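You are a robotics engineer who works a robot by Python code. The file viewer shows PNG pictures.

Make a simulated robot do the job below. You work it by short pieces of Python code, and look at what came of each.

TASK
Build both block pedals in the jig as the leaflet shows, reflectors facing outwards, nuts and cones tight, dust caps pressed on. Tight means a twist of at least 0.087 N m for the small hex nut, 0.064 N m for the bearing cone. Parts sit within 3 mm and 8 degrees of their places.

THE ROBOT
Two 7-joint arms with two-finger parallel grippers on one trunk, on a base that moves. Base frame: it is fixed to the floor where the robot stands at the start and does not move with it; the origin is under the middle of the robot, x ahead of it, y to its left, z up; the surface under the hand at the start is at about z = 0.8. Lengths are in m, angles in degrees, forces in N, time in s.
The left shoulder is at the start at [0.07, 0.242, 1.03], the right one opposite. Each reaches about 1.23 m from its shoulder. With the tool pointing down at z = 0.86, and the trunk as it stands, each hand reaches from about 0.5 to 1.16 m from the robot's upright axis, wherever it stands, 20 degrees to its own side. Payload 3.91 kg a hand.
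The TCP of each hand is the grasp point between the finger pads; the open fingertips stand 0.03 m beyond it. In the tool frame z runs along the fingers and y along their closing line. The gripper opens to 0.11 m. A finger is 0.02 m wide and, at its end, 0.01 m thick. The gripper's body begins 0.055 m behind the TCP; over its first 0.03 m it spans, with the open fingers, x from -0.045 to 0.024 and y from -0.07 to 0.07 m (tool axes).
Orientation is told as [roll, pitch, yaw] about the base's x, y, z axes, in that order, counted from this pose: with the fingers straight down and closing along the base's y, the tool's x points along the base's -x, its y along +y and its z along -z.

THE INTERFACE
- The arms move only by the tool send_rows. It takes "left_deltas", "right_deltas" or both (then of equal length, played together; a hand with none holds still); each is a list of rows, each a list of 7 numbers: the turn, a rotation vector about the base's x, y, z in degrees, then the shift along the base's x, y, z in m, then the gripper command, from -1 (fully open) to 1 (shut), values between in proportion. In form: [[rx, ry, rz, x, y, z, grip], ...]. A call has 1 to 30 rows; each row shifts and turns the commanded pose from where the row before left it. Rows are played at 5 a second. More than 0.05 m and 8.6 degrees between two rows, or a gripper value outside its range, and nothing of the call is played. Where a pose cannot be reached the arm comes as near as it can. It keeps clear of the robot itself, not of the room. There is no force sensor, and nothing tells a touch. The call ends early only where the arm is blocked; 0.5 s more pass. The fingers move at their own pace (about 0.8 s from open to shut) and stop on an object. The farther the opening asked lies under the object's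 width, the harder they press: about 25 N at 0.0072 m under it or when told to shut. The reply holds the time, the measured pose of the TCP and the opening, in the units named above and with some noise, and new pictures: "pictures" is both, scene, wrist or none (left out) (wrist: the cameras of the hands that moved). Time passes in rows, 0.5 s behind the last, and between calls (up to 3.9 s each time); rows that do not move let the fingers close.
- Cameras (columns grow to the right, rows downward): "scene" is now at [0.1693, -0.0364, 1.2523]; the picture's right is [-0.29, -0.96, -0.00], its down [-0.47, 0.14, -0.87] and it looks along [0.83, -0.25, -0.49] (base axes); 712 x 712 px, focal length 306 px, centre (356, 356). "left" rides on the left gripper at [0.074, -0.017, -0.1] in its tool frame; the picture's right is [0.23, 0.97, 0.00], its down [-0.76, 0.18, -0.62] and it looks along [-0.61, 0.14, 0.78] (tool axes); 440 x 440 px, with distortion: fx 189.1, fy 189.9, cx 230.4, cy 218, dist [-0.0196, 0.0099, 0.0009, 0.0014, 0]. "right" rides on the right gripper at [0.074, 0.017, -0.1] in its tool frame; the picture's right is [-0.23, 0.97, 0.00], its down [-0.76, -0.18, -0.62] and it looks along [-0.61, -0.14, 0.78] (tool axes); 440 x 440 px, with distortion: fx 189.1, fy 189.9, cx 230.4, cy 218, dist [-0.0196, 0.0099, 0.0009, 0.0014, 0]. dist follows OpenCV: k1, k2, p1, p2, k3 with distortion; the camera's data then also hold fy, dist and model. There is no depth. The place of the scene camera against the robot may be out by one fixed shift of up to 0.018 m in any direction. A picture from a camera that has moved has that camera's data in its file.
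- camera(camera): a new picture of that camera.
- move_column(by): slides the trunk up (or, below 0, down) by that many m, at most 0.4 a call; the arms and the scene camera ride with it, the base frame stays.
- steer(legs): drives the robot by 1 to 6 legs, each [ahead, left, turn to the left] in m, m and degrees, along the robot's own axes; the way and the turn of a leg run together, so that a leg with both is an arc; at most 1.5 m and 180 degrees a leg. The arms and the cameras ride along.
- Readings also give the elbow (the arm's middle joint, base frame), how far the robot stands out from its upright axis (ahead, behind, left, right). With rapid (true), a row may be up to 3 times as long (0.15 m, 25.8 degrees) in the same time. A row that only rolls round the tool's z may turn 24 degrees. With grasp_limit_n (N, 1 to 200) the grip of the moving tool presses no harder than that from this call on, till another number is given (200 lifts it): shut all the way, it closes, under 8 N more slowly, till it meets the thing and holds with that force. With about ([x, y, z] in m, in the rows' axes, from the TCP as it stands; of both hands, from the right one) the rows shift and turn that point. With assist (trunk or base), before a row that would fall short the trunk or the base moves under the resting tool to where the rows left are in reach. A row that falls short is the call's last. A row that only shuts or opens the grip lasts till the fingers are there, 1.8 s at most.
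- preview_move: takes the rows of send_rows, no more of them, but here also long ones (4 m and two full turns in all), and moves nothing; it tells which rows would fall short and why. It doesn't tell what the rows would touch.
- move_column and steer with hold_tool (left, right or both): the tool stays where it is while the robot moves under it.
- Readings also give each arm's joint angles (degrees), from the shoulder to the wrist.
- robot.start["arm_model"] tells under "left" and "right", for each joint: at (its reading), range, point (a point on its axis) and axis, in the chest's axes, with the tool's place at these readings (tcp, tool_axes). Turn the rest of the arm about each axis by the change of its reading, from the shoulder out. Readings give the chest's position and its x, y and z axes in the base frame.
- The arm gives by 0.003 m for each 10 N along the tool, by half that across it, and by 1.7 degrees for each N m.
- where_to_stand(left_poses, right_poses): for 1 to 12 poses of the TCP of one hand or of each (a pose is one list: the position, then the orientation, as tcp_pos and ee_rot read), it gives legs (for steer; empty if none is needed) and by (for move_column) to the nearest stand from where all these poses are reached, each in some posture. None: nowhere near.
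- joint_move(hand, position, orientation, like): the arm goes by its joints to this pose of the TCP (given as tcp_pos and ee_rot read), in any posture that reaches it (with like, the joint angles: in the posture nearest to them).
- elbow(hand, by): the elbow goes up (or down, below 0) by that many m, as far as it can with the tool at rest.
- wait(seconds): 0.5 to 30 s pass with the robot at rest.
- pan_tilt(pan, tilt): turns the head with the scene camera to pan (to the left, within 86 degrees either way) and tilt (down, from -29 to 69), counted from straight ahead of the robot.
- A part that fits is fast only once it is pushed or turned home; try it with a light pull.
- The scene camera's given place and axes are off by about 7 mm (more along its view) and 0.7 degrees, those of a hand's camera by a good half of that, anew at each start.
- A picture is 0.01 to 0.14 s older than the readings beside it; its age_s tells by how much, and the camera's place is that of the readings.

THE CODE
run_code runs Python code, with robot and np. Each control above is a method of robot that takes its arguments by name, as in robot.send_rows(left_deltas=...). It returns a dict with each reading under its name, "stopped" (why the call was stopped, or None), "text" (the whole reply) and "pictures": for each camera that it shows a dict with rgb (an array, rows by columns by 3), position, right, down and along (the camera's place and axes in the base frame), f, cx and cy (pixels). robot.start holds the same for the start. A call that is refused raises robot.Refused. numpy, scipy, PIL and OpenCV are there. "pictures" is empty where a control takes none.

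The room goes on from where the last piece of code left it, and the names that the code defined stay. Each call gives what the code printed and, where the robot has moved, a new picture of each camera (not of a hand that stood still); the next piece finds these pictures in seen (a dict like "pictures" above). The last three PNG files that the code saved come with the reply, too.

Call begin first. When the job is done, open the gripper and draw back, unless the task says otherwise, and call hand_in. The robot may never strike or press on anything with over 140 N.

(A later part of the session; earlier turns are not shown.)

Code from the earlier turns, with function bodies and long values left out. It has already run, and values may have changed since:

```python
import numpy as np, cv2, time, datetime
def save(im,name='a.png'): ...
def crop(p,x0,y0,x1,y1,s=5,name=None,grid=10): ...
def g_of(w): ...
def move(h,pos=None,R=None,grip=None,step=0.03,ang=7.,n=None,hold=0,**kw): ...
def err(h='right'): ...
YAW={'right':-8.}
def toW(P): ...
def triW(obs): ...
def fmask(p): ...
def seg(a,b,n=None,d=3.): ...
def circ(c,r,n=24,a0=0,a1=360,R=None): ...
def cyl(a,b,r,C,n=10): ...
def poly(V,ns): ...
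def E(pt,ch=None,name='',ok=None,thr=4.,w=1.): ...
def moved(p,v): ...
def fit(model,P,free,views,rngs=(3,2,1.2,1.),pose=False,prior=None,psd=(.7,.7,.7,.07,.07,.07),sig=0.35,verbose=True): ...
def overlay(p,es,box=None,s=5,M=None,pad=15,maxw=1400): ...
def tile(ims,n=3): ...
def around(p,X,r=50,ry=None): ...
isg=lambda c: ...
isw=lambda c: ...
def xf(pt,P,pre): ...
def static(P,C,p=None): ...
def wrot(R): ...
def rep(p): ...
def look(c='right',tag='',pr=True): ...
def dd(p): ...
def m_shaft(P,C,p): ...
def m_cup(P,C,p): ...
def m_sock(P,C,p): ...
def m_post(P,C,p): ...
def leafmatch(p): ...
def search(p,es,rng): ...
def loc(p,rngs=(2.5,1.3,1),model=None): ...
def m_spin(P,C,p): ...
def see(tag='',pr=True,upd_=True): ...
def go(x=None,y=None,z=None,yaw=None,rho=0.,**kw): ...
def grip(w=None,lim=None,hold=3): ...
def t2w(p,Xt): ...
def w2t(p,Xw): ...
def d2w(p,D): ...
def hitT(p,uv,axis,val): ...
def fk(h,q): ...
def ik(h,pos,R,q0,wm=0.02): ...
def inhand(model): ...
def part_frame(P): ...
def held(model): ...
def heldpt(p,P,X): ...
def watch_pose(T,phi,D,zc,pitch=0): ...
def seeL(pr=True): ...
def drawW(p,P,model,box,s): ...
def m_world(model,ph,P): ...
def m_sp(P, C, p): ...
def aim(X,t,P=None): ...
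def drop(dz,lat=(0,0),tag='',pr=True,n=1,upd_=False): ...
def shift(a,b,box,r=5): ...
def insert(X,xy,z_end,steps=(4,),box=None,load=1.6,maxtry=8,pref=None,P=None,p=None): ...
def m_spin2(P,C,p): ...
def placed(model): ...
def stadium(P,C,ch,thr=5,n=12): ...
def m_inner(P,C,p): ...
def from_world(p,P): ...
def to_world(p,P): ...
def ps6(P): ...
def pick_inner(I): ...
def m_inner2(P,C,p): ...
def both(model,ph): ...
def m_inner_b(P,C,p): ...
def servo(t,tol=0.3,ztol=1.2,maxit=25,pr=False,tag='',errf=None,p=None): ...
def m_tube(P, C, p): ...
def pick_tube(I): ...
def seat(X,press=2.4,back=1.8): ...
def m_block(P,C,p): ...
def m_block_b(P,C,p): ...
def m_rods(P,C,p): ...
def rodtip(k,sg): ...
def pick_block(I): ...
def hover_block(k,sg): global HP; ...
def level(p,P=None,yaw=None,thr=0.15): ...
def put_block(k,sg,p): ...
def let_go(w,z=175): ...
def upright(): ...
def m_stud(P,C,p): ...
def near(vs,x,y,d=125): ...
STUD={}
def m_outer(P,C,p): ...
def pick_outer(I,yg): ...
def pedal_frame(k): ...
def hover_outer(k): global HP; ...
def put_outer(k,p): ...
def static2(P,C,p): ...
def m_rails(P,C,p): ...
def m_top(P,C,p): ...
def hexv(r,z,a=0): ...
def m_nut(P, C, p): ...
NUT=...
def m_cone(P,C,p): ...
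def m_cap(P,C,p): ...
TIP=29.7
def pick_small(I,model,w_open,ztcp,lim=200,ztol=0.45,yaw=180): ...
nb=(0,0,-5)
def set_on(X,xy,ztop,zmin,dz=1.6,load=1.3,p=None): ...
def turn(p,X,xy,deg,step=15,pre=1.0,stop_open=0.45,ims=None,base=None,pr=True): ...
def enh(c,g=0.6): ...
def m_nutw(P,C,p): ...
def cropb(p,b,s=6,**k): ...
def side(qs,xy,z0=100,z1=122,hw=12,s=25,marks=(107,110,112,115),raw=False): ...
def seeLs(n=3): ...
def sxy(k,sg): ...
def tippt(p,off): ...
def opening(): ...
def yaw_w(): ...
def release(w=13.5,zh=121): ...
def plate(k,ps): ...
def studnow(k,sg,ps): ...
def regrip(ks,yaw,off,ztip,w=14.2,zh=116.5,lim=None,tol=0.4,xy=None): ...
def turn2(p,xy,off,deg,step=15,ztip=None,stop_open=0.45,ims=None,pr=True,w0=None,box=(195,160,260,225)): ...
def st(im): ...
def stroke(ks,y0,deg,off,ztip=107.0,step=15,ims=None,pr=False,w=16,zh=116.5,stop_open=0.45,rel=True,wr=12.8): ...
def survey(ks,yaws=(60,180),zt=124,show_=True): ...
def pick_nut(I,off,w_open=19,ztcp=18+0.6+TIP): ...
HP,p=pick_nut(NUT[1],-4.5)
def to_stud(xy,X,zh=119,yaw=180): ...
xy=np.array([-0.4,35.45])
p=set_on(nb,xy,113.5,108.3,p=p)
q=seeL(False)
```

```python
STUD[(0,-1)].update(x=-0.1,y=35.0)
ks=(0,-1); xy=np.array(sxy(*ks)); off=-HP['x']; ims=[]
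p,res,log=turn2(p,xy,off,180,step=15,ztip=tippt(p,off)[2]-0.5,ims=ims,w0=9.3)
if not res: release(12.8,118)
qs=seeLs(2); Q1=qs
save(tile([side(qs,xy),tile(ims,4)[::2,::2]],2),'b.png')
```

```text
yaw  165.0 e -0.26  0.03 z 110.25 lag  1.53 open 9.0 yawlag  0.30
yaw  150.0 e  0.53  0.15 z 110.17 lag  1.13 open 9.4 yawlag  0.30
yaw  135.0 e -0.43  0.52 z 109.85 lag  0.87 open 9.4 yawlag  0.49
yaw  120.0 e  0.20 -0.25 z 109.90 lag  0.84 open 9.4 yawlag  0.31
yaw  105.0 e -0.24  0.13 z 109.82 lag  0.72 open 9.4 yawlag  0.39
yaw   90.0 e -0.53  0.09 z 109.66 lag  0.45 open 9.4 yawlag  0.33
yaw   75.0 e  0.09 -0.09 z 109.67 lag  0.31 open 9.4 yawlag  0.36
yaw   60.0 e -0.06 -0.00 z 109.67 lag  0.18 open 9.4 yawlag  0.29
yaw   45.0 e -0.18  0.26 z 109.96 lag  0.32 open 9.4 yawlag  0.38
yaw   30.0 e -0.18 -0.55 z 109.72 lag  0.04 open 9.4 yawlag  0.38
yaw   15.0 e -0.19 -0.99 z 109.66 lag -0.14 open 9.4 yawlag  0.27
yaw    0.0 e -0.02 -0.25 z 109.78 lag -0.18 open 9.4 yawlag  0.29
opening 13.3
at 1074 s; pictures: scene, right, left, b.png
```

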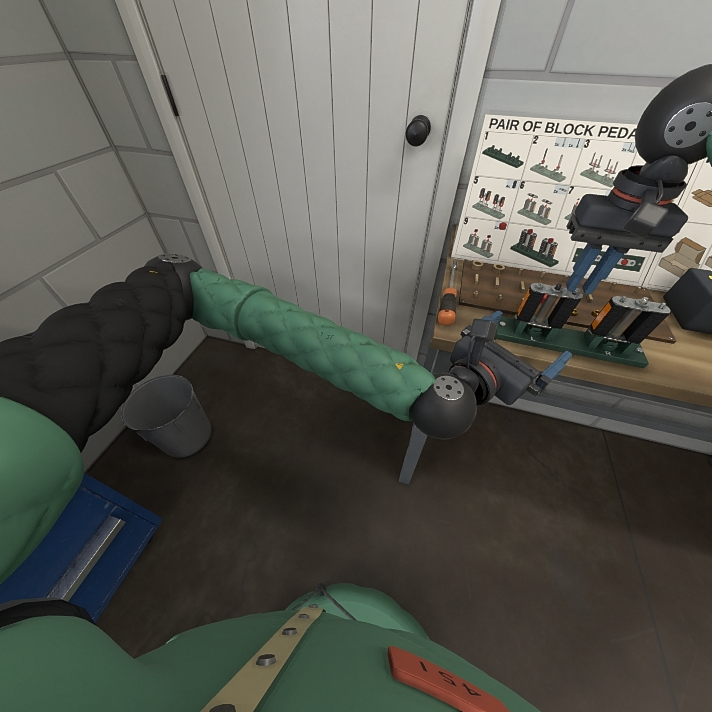

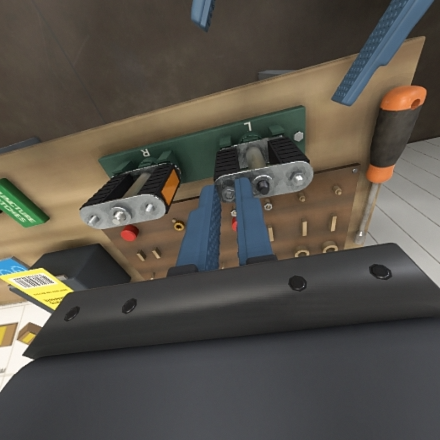

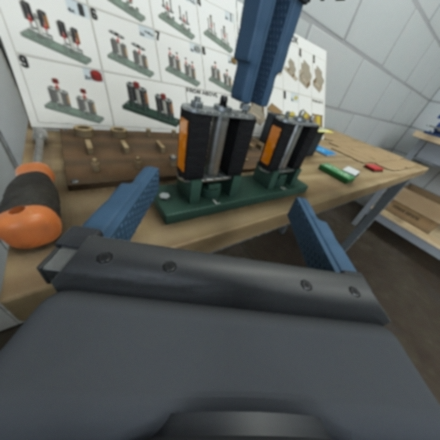

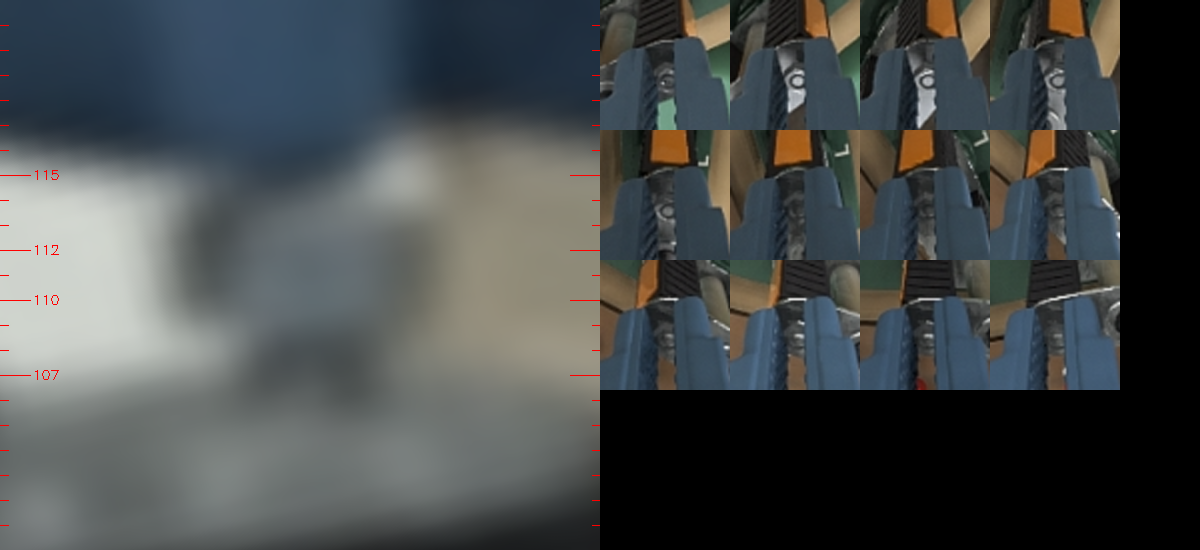

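```python
import time
def run_down(ks,off,n,ztip,step=20):
    for i in range(n):
        ims=[]; p,res,log=stroke(ks,120,120,off,ztip=ztip,step=step,ims=ims)
        if res is not False: break
    return p,res,ims,i+1
t0=time.time(); p,res,ims,n=run_down(ks,-4.5,5,107.6); print(n,res,time.time()-t0)
if res is False: go(z=123+TIP,hold=1)
qs=seeLs(2)
save(tile([side(Q1,xy),side(qs,xy)],2),'b.png')
if ims: save(tile(ims,6),'c.png')
```

```text
stud now [-0.15 -0.05]
servo it 3 err [-0.   -0.08  0.39] id971 cmd [  2.01  27.89 147.4 ] tcp [  1.83  30.92 145.8 ] d [-0.18  3.03 -1.6 ] rot [  0.15  -0.18 120.14] sd [0.15 0.17 0.16] n235 m0.11
down at [  0.72  35.88 107.21] lag -0.37
opening 9.3
open [9.3 9.3 9.3 9.3 9.3 9.3] 
 z [107.3 107.2 107.4 107.7 107.6 106.7] 
 lat [0.6 0.4 0.5 0.6 0.3 0.4] yawlag 0.21 end yaw 0.0
opening 12.4
stud now [-0.59 -0.18]
servo it 1 err [ 0.21 -0.62  0.79] id983 cmd [  0.05  28.14 146.9 ] tcp [  1.07  31.45 145.42] d [ 1.02  3.31 -1.48] rot [  0.12   0.11 120.06] sd [0.15 0.17 0.16] n235 m0.11
down at [ -1.02  35.18 107.49] lag 0.07
opening 9.2
open [9.2 9.2 9.1 9.1 9.1 9.1] 
 z [107.6 107.6 107.3 107.5 107.5 107.4] 
 lat [0.5 0.5 0.4 0.4 0.4 0.3] yawlag 0.2 end yaw 0.0
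opening 13.5
stud now [-0.91 -0.34]
servo it 1 err [0.1  0.22 0.06] id995 cmd [ -0.5   27.07 148.05] tcp [  0.91  30.47 146.15] d [ 1.41  3.39 -1.91] rot [  0.21   0.1  120.16] sd [0.15 0.17 0.16] n237 m0.10
down at [ -0.96  34.52 107.42] lag -1.01
opening 9.5
open [9.5 9.5 9.5 9.5 9.5 9.5] 
 z [107.4 107.5 107.5 107.9 108.3 107.7] 
 lat [0.3 1.2 0.2 0.8 0.6 1.1] yawlag 0.03 end yaw 0.0
opening 13.2
stud now [ 0.16 -0.27]
servo it 1 err [-0.58  0.38 -0.29] id1007 cmd [  1.48  26.5  148.33] tcp [  2.59  30.21 146.48] d [ 1.11  3.71 -1.85] rot [ -0.06  -0.11 119.95] sd [0.15 0.17 0.16] n231 m0.09
down at [  0.13  35.06 107.47] lag -0.03
opening 9.5
open [9.5 9.5 9.5 9.5 9.5 9.5] 
 z [107.5 107.4 107.2 107.3 107.4 107.3] 
 lat [0.4 0.8 0.1 0.6 0.5 0.6] yawlag 0.09 end yaw 0.0
opening 13.2
stud now [-0.77 -0.55]
servo it 2 err [-0.43 -0.2   0.06] id1020 cmd [  0.93  27.18 148.7 ] tcp [  1.46  30.67 146.16] d [ 0.53  3.49 -2.54] rot [ -0.     0.2  120.02] sd [0.15 0.17 0.16] n234 m0.11
down at [ -0.47  35.9  106.58] lag 0.35
opening 9.3
open [9.3 9.3 9.4 9.4 9.4 9.4] 
 z [106.1 106.  106.1 106.1 106.2 106.1] 
 lat [0.5 0.7 0.4 1.3 0.4 0.9] yawlag 0.01 end yaw 0.0
opening 12.2
5 False 236.06125211715698
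at 1153 s; pictures: scene, right, left, b.png, c.png
```

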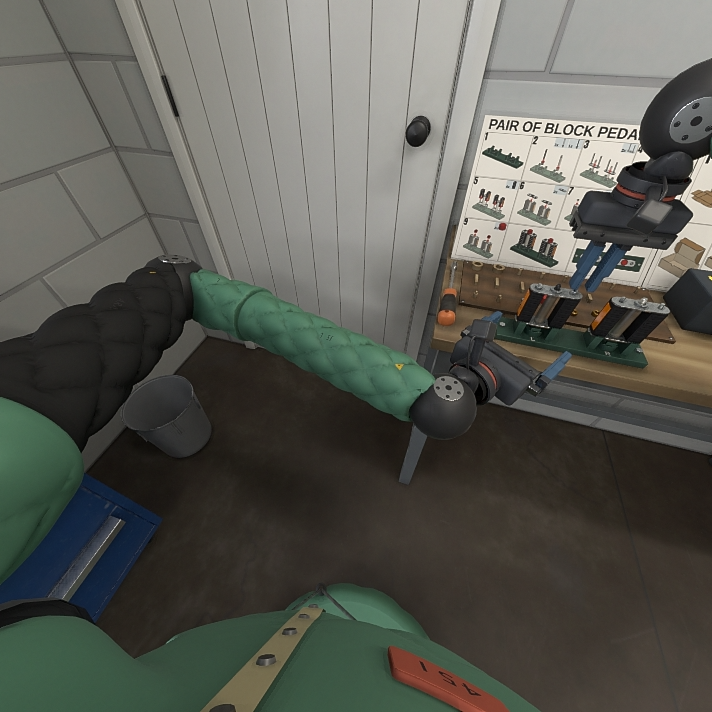

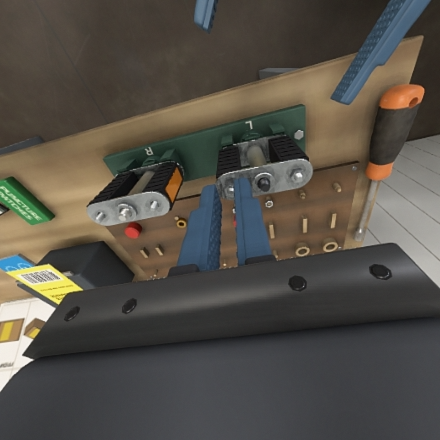

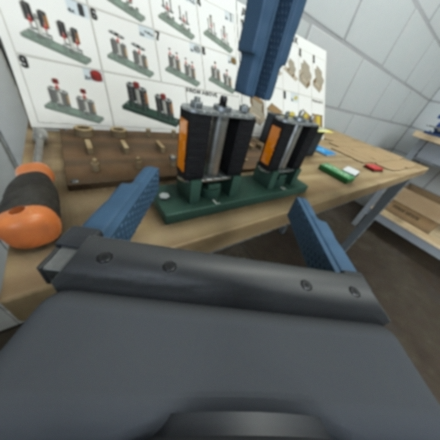

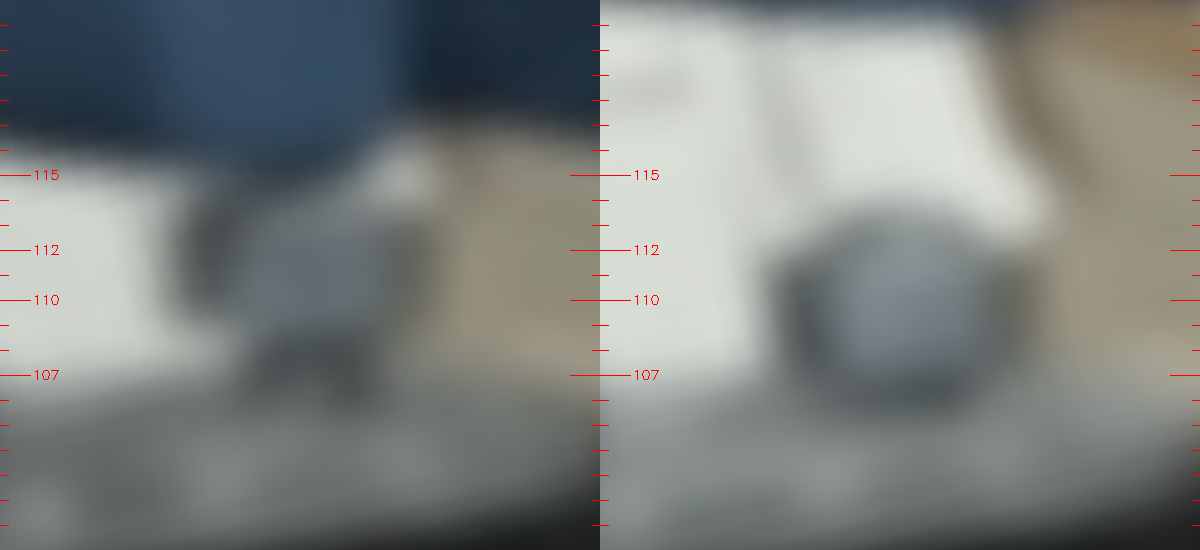

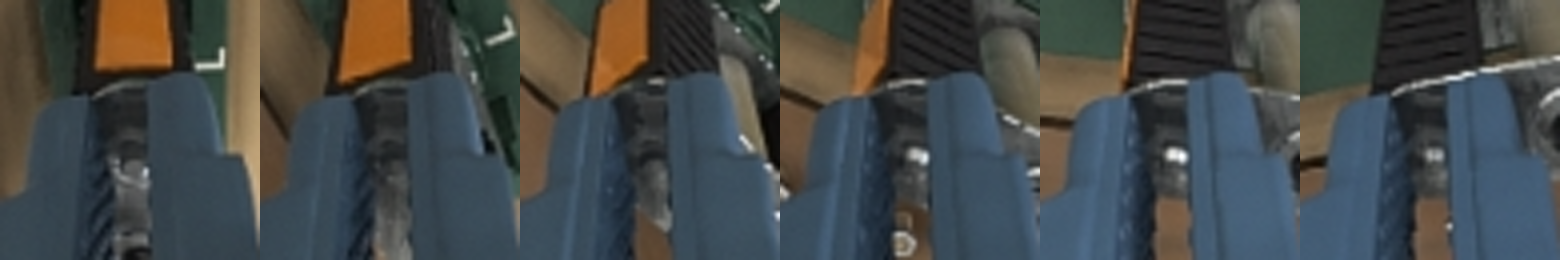

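```python
qprev=qs
p,res,ims,n=run_down(ks,-4.5,5,107.0); print(n, res)
if res is False: go(z=123+TIP,hold=1)
qs=seeLs(2)
save(tile([side(qprev,xy),side(qs,xy)],2),'b.png')
if ims: save(tile(ims,6),'c.png')
```

```text
stud now [-0.85 -0.56]
servo it 1 err [-0.04 -0.02 -0.06] id1035 cmd [ -0.17  25.25 148.44] tcp [  1.2   30.44 146.26] d [ 1.37  5.19 -2.18] rot [  0.32  -0.07 119.96] sd [0.14 0.17 0.16] n237 m0.10
down at [ -1.22  33.65 106.97] lag -0.22
opening 9.5
open [9.5 9.5 9.5 9.5 9.5 9.5] 
 z [107.  106.4 106.7 106.6 106.6 107.1] 
 lat [1.2 0.5 1.2 0.8 0.6 0.1] yawlag -0.18 end yaw 0.0
opening 12.7
stud now [-0.55 -0.45]
servo it 8 err [ 0.35  0.3  -0.58] id1054 cmd [  1.07  26.24 148.84] tcp [  1.09  30.11 146.76] d [ 0.03  3.87 -2.08] rot [  0.24  -0.26 119.61] sd [0.15 0.17 0.16] n237 m0.10
down at [ -0.81  34.46 107.52] lag -0.05
opening 9.6
open [9.6 9.6 9.6 9.6 9.5 9.5] 
 z [106.8 106.8 107.3 107.4 106.7 106.5] 
 lat [0.9 0.7 0.3 0.8 0.3 0.6] yawlag -0.2 end yaw 0.0
opening 13.4
stud now [-0.13 -0.47]
servo it 0 err [ 0.34 -0.11 -0.41] id1065 cmd [  1.99  25.96 148.47] tcp [  1.36  30.65 146.62] d [-0.62  4.68 -1.85] rot [  0.11   0.13 119.64] sd [0.14 0.17 0.16] n235 m0.11
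down at [  0.09  34.55 107.04] lag 0.77
opening 9.4
open [9.  9.  9.  9.4 9.2 9.4] 
 z [106.1 106.8 105.9 106.3 106.4 106.4] 
 lat [0.9 0.9 0.  1.1 0.6 0.6] yawlag -0.05 end yaw 0.0
opening 13.5
stud now [-0.25  0.25]
servo it 0 err [-0.02 -0.29  0.5 ] id1076 cmd [  1.69  26.36 148.31] tcp [  1.68  31.3  145.67] d [-0.01  4.94 -2.64] rot [  0.02  -0.33 119.56] sd [0.15 0.17 0.16] n236 m0.10
down at [ -0.12  34.59 107.03] lag 0.79
opening 9.4
open [9.4 9.4 9.4 9.4 9.4 9.4] 
 z [107.1 106.8 106.8 106.9 106.8 107. ] 
 lat [0.2 0.6 0.7 0.7 0.5 0.5] yawlag -0.36 end yaw 0.0
opening 12.4
stud now [0.32 0.88]
servo it 1 err [-0.38  0.39  0.58] id1088 cmd [  2.36  26.5  147.4 ] tcp [  2.66  31.35 145.6 ] d [ 0.3   4.86 -1.8 ] rot [  0.22  -0.23 119.35] sd [0.15 0.17 0.16] n235 m0.09
down at [  1.22  36.16 107.01] lag -0.33
opening 9.4
open [9.4 9.4 9.4 9.4 9.4 9.4] 
 z [106.7 106.6 106.6 106.5 106.6 107.4] 
 lat [0.6 1.  0.8 0.5 0.2 0.9] yawlag -0.39 end yaw 0.0
opening 12.5
5 False
at 1233 s; pictures: scene, left, b.png, c.png
```

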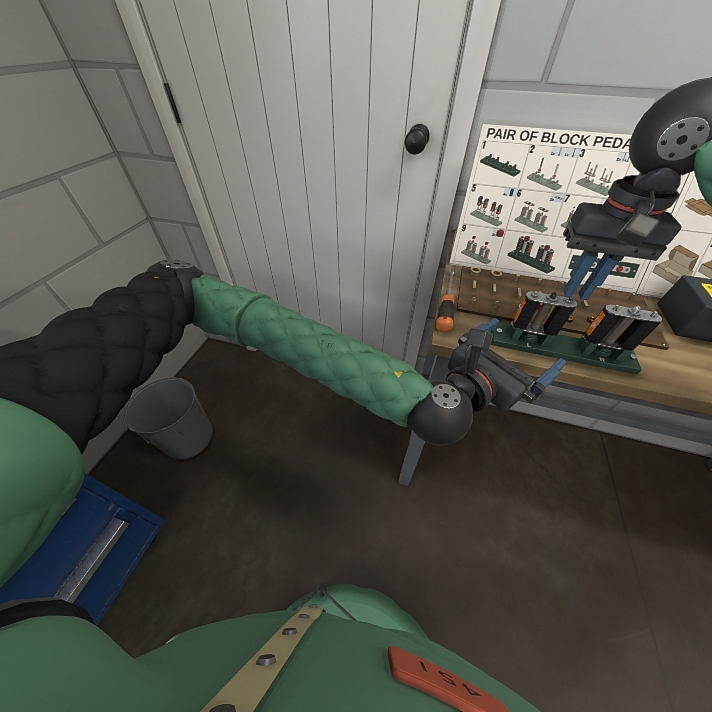

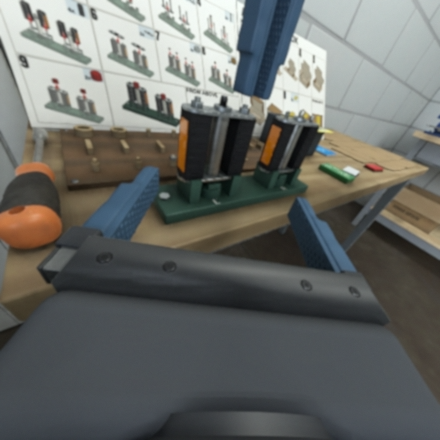

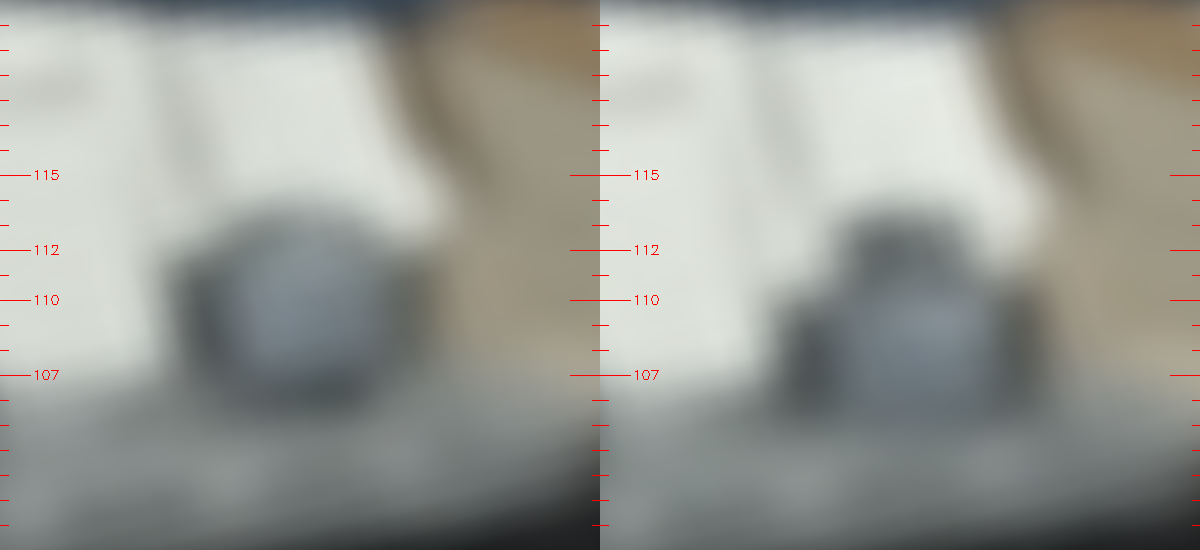

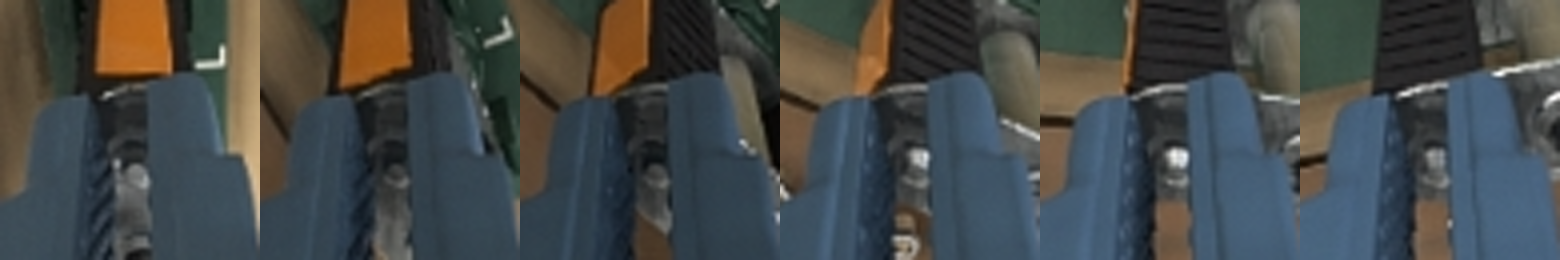

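```python
def finish(ks,off,nmax=3):
    xy=np.array(sxy(*ks))
    for i in range(nmax):
        ims=[]; p,res,log=stroke(ks,120,120,off,ztip=106.7,step=10,ims=ims,pr=False)
        if log is not None: print(' yawlag',log[:,6].round(1))
        if res is not False: break
    if res:
        p,r2,log=turn2(p,xy,off,5,step=5,ztip=106.5,w0=9.25)
    return p,res,ims
qprev=qs
p,res,ims=finish(ks,-4.5)
if res: release(13.5,123)
qs=seeLs(2)
save(tile([side(qprev,xy),side(qs,xy)],2),'b.png')
if ims: save(tile(ims,6),'c.png')
```

```text
stud now [-0.15 -0.42]
servo it 0 err [ 0.09 -0.26 -0.44] id1101 cmd [  2.12  25.05 148.03] tcp [  1.66  30.74 146.63] d [-0.46  5.69 -1.4 ] rot [  0.12  -0.09 119.72] sd [0.15 0.17 0.16] n233 m0.09
down at [ -0.69  35.03 107.37] lag -0.20
opening 9.1
open [9.1 9.1 9.1 9.1 9.1 9.1 9.1 9.1 9.1 9.1 9.1 9.1] 
 z [107.  107.  107.1 107.1 107.  107.  107.1 107.1 106.9 106.9 107.  106.8] 
 lat [0.4 0.4 0.8 0.6 0.1 0.3 0.4 0.4 0.2 0.7 0.5 0.2] yawlag -0.23 end yaw 0.0
opening 13.6
 yawlag [-0.3 -0.2 -0.4 -0.4 -0.4 -0.4 -0.1 -0.1 -0.1 -0.2 -0.2 -0.1]
stud now [-0.08  0.04]
servo it 3 err [-0.1  -0.07 -0.76] id1121 cmd [  2.52  24.48 148.94] tcp [  1.92  31.04 146.95] d [-0.6   6.56 -1.98] rot [  0.15  -0.05 119.67] sd [0.15 0.17 0.16] n229 m0.09
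down at [ -0.44  34.16 106.54] lag -0.14
opening 9.3
RESISTS
open [9.2 9.3 9.3 9.3 9.3 9.3 9.3 9.9] 
 z [106.3 106.7 106.1 106.  106.  105.9 106.1 106.3] 
 lat [0.5 0.5 0.4 0.3 0.5 0.4 0.4 0.7] yawlag -0.12 end yaw 40.0
 yawlag [-0.  -0.1 -0.1  0.1 -0.3 -0.2 -0.1 -0.2]
yaw   35.0 e  0.29 -0.04 z 106.27 lag -0.77 open 10.0 yawlag -0.03
RESISTS
opening 13.1
at 1270 s; pictures: scene, right, left, b.png, c.png
```

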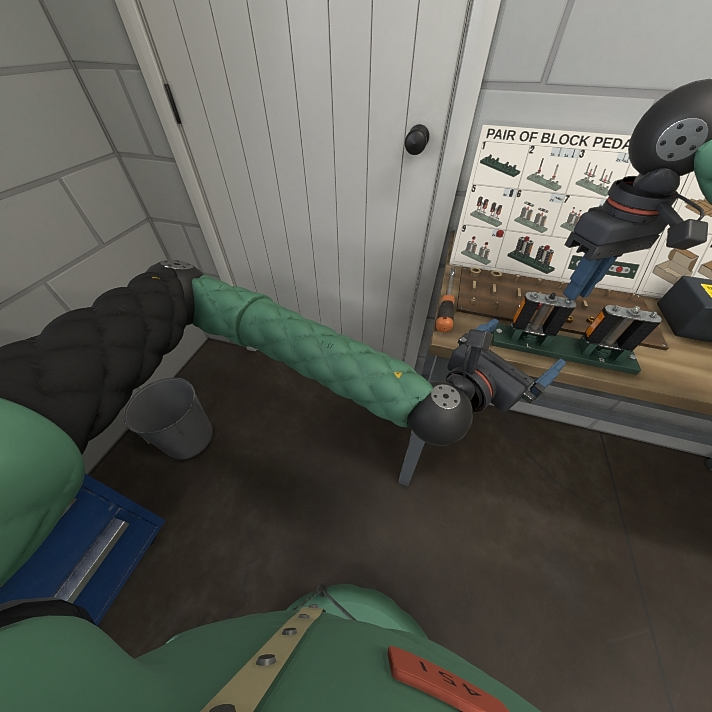

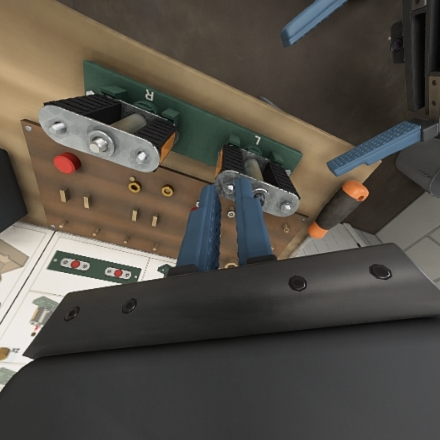

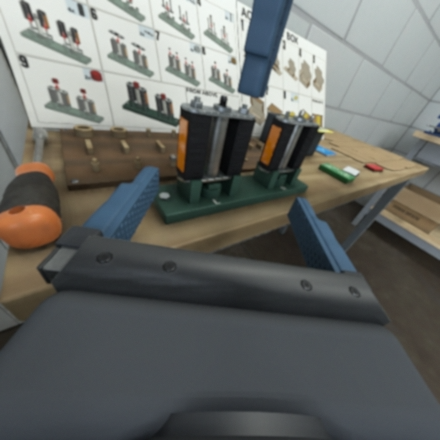

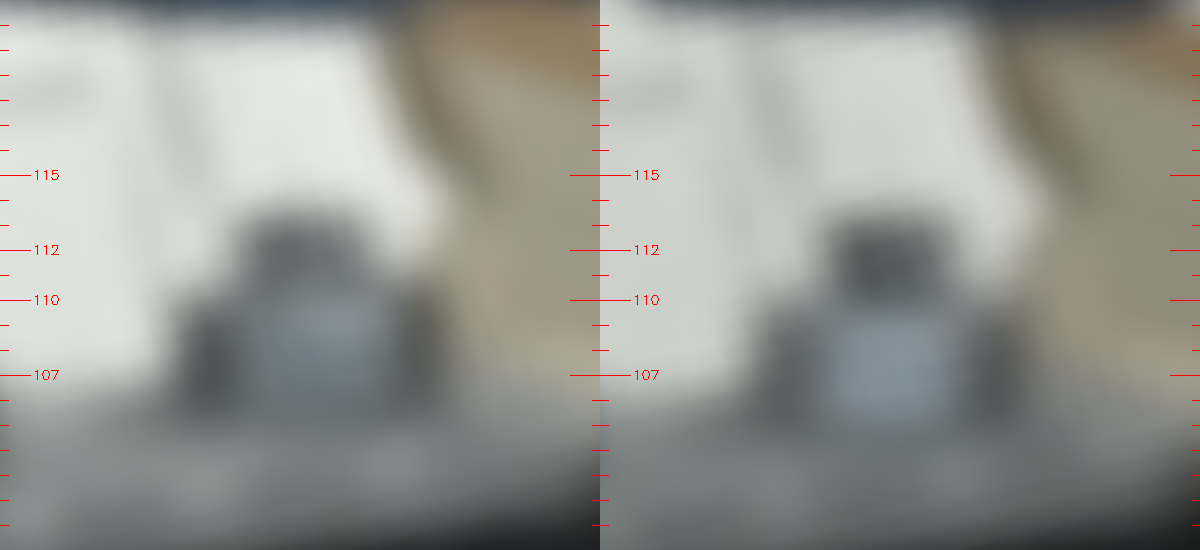

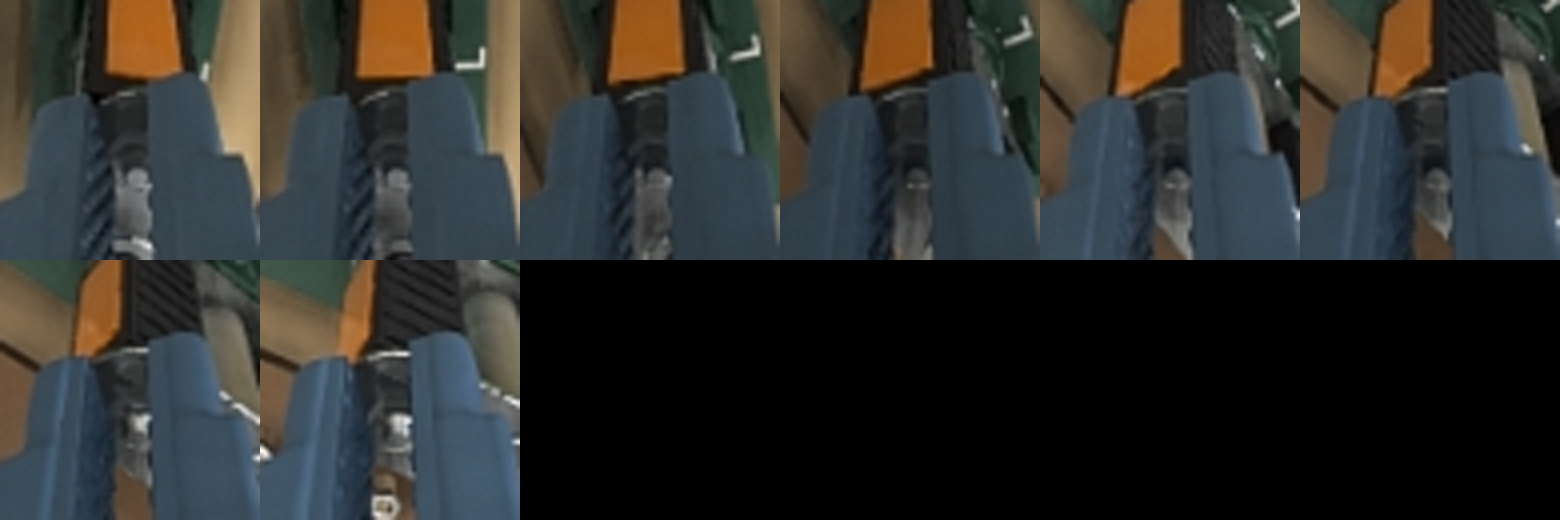

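```python
print(rep(qs[0]))
go(z=128+TIP,hold=0)
S=survey((1,1)); print(S['x'],S['y'])
HP,p=pick_nut(NUT[3],4.5)
```

```text
id1135 cmd [-91.67 105.43  61.  ] tcp [-91.84 105.82  59.34] d [-0.18  0.39 -1.66] rot [-45.63  89.85  99.63] sd [0.21 0.2  0.21] n275 m0.24
id1137 cmd [  4.02 -35.47 155.69] tcp [  5.17 -29.08 155.15] d [ 1.15  6.39 -0.54] rot [ 0.05 -0.03 59.64] sd [0.11 0.12 0.13] n367 m0.11
id1138 cmd [ -5.71 -40.92 155.11] tcp [ -5.6  -35.62 153.61] d [ 0.1   5.29 -1.5 ] rot [ -0.21  -0.13 179.54] sd [0.16 0.17 0.12] n255 m0.17
x=0.48(0.10) y=-34.55(0.11) | n [28] med 0.24
x=-0.09(0.12) y=-34.21(0.08) | n [28] med 0.16
x=0.35(0.08) y=-34.38(0.07) t=114.33(0.23) | n [28, 25] med 0.17
by plate [array([  0.53, -35.26]), array([  0.27, -34.97])]
0.3470480015156783 -34.38354655326416
servo it 1 err [ 0.06 -0.32 -0.77] id1140 cmd [80.19 18.72 69.87] tcp [80.64 23.97 69.07] d [ 0.45  5.25 -0.79] rot [  0.18   0.03 179.52] sd [0.06 0.06 0.05] n270 m0.11
x=85.12(0.10) y=23.91(0.10) rz=-0.54(2.72) | n [28] med 0.06
servo it 7 err [-0.21  0.15  0.35] id1148 cmd [81.32 17.8  49.86] tcp [80.83 23.46 47.95] d [-0.49  5.66 -1.92] rot [  0.19   0.03 179.5 ] sd [0.05 0.06 0.05] n194 m0.13
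opening 9.3
id1149 cmd [81.32 17.8  49.86] tcp [81.57 23.58 48.24] d [ 0.24  5.77 -1.62] rot [  0.13  -0.04 179.5 ] sd [0.05 0.06 0.05] n212 m0.13
from pick [ -3.57  -0.42 -25.2    0.07   0.21 179.96]
id1150 cmd [81.32 17.8  71.91] tcp [80.62 24.08 70.39] d [-0.7   6.28 -1.53] rot [  0.12  -0.04 179.51] sd [0.06 0.06 0.04] n287 m0.12
9.299999999999999
at 1289 s; pictures: scene, right, s.png, k.png
```

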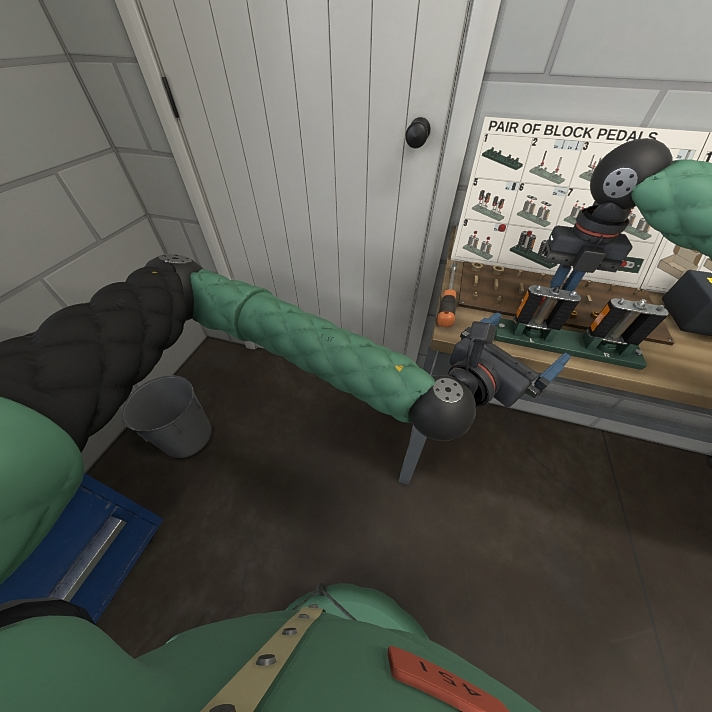

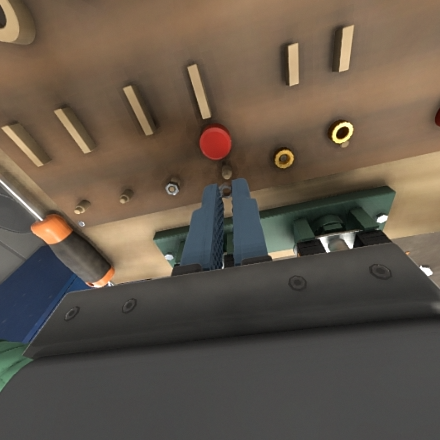

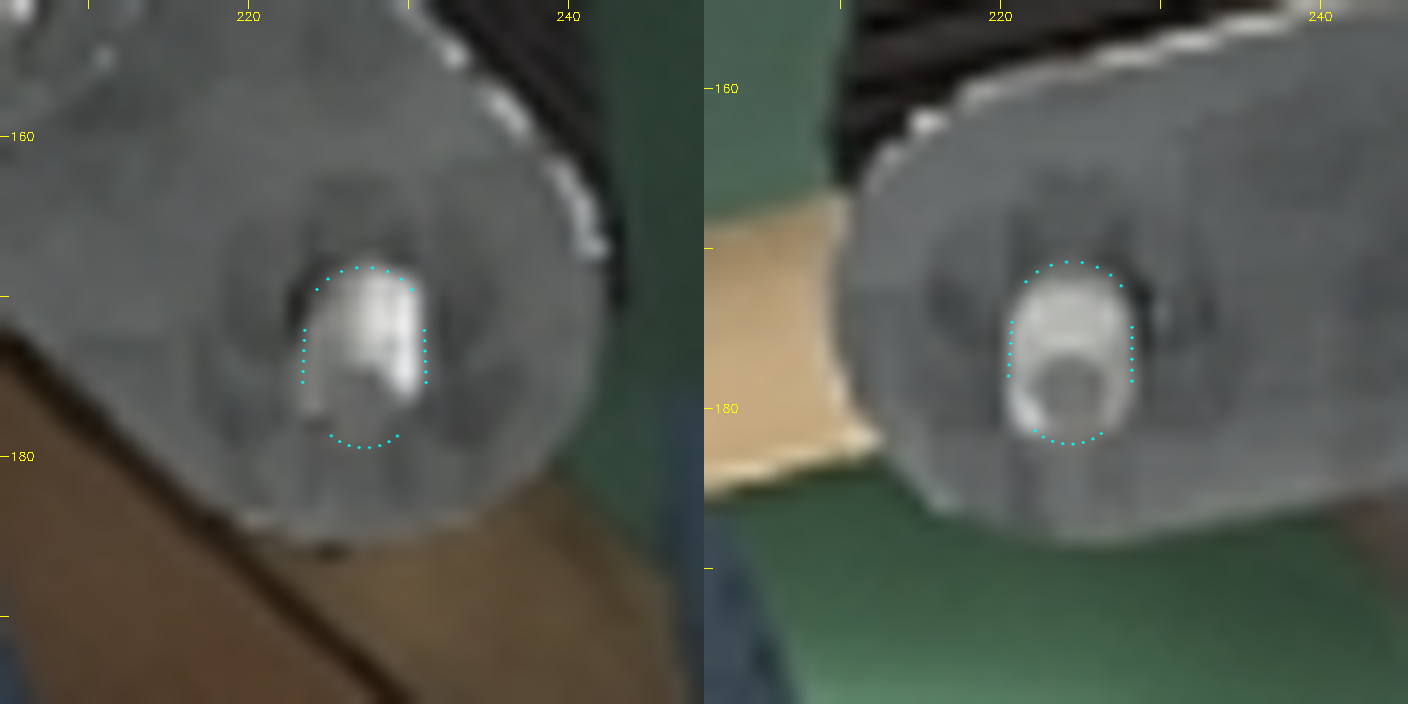

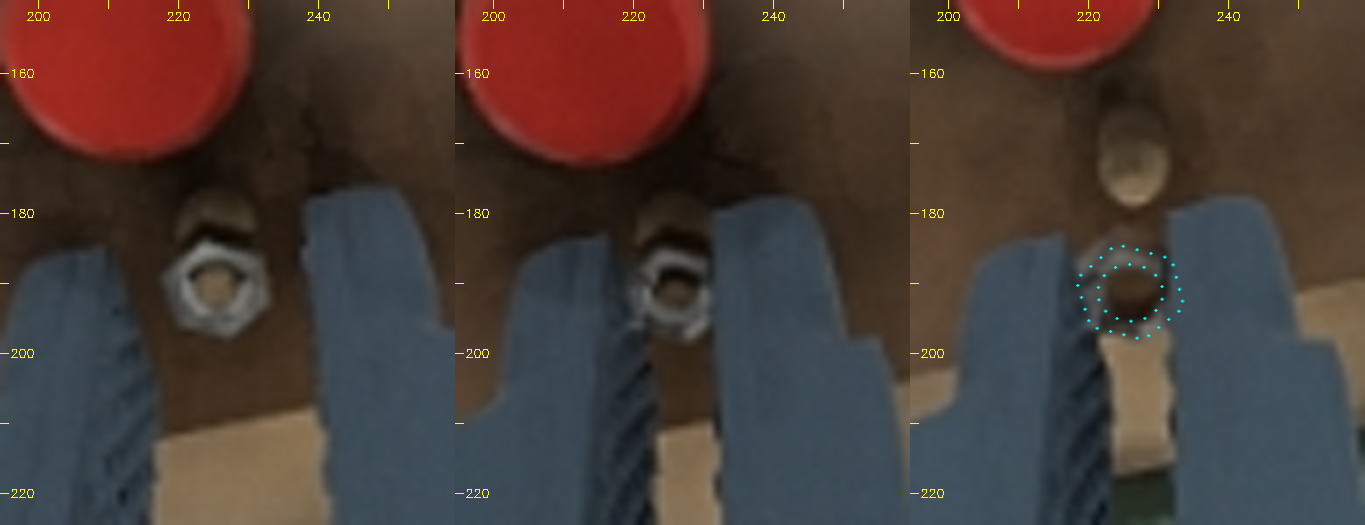

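```python
def start_nut(ks,xy):
    p=to_stud(xy,nb); p=set_on(nb,xy,113.5,108.3,p=p); c=heldpt(p,HP,nb); ims=[cropb(p,(195,160,260,225),4,grid=0)]
    if not 108.2<c[2]<110.3: print('NOT ON'); return p,None,ims
    off=-HP['x']
    p,res,log=turn2(p,np.array(sxy(*ks)),off,180,step=15,ztip=tippt(p,off)[2]-0.5,ims=ims,w0=9.35)
    if not res: release(12.8,122)
    return p,res,ims
ks=(1,1); STUD[ks].update(x=0.2,y=-34.8); xy=np.array(sxy(*ks))
p,res,ims=start_nut(ks,np.array([0.1,-34.45]))
qs=seeLs(2); Q2=qs
save(tile([side(qs,xy),tile(ims,4)[::2,::2]],2),'b.png')
```

```text
id1151 cmd [ -3.01 -40.38 150.77] tcp [ -1.74 -34.83 148.43] d [ 1.28  5.55 -2.34] rot [  0.24  -0.2  179.51] sd [0.16 0.16 0.11] n242 m0.14
servo it 1 err [-0.12  0.06  0.16] id1152 cmd [ -3.96 -40.35 147.45] tcp [ -3.24 -34.71 145.26] d [ 0.72  5.64 -2.2 ] rot [  0.24  -0.2  179.5 ] sd [0.15 0.16 0.11] n237 m0.13
   at [  0.22 -34.51 115.04] lag -0.19 open 0.0093
   at [  0.21 -34.95 111.39] lag -0.64 open 0.0093
   at [ -0.14 -34.91 109.98] lag -0.46 open 0.0093
   at [ -0.22 -34.71 109.77] lag 0.92 open 0.0093
   at [ -0.21 -34.7  109.62] lag 2.37 open 0.0093
yaw  165.0 e -0.35 -0.27 z 110.09 lag  2.04 open 9.3 yawlag -0.09
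yaw  150.0 e -0.41 -0.64 z 109.96 lag  1.62 open 9.3 yawlag -0.24
yaw  135.0 e -0.62  1.07 z 109.80 lag  1.14 open 9.3 yawlag -0.36
yaw  120.0 e -0.37  0.46 z 109.79 lag  1.21 open 9.3 yawlag -0.27
yaw  105.0 e -0.80  0.39 z 109.72 lag  1.22 open 9.3 yawlag -0.27
yaw   90.0 e -0.40 -0.12 z 109.51 lag  1.04 open 9.3 yawlag -0.63
yaw   75.0 e  0.34  0.01 z 109.36 lag  0.87 open 9.3 yawlag -0.14
yaw   60.0 e -0.21 -0.31 z 109.38 lag  0.77 open 9.3 yawlag -0.48
yaw   45.0 e -0.56  0.04 z 109.46 lag  0.77 open 9.3 yawlag -0.33
yaw   30.0 e -0.36 -0.08 z 109.57 lag  0.81 open 9.3 yawlag -0.32
yaw   15.0 e -0.06  0.28 z 109.42 lag  0.63 open 9.3 yawlag -0.33
yaw    0.0 e  0.05  0.52 z 109.55 lag  0.69 open 9.3 yawlag -0.49
opening 13.2
at 1308 s; pictures: scene, right, left, b.png
```

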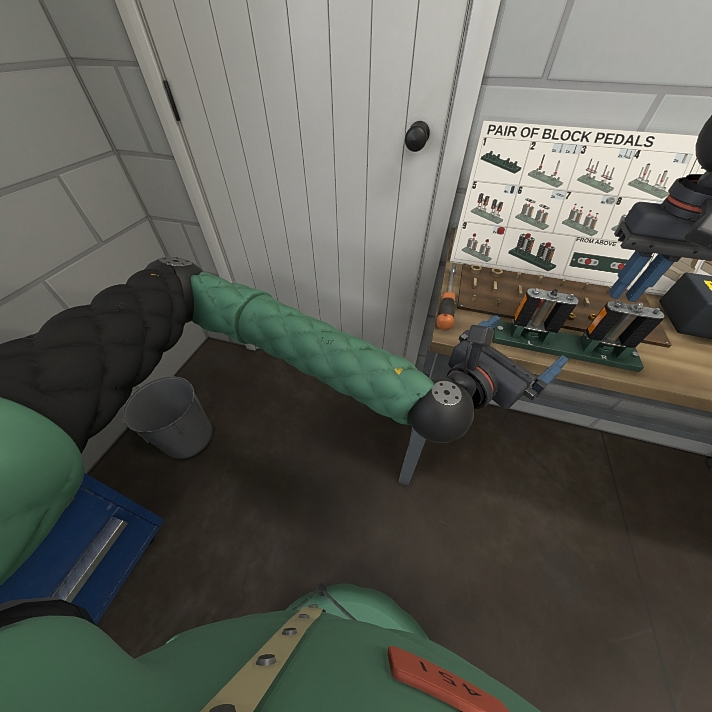

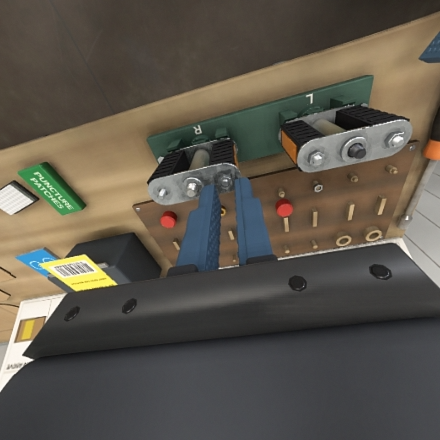

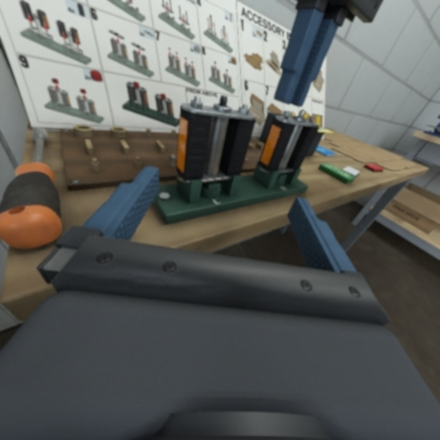

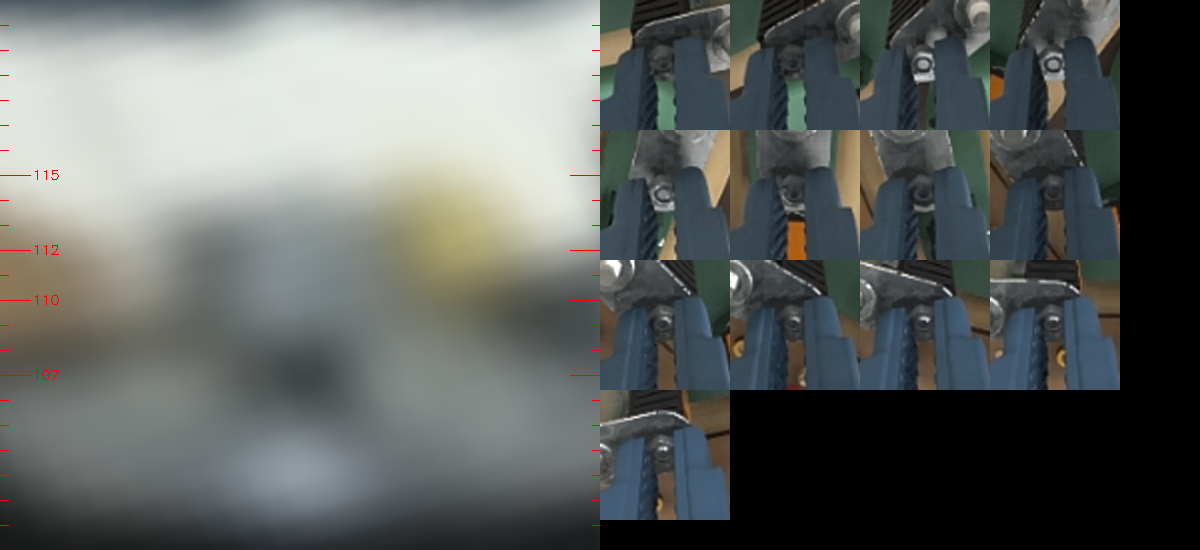

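```python
YAW['right']-=0.45
for T,phi,D,zc in [((0,62),-35,280,150),((0,-62),-25,280,150),((0,-62),-25,205,137)]:
    pos,R=watch_pose(T,phi,D,zc); print(np.round(toW(pos),1)); r=move('left',pos,R,step=0.02,hold=2); print(r['stopped'],err('left'))
qs=seeLs(2); print(rep(qs[0])); Q2=qs
save(tile([side(qs,sxy(1,1)),side(qs,sxy(1,0)),side(qs,sxy(1,-1))],3),'b.png')
```

```text
[-157.2  151.3   76. ]
None (array([-0.12, -0.61, -1.  ]), array([0.1 , 0.02, 0.36]))
[-170.3   -1.3   76. ]
None (array([ 3.66, -0.55,  1.5 ]), array([ 0.09,  0.18, -0.04]))
[-102.3  -33.    63. ]
None (array([-1.35,  0.  ,  1.6 ]), array([ 0.1 ,  0.17, -0.14]))
id1171 cmd [-102.35  -33.03   63.  ] tcp [-104.17  -32.55   64.54] d [-1.82  0.49  1.54] rot [ -1.03  89.69 153.9 ] sd [0.17 0.12 0.13] n241 m0.18
at 1313 s; pictures: scene, left, b.png
```

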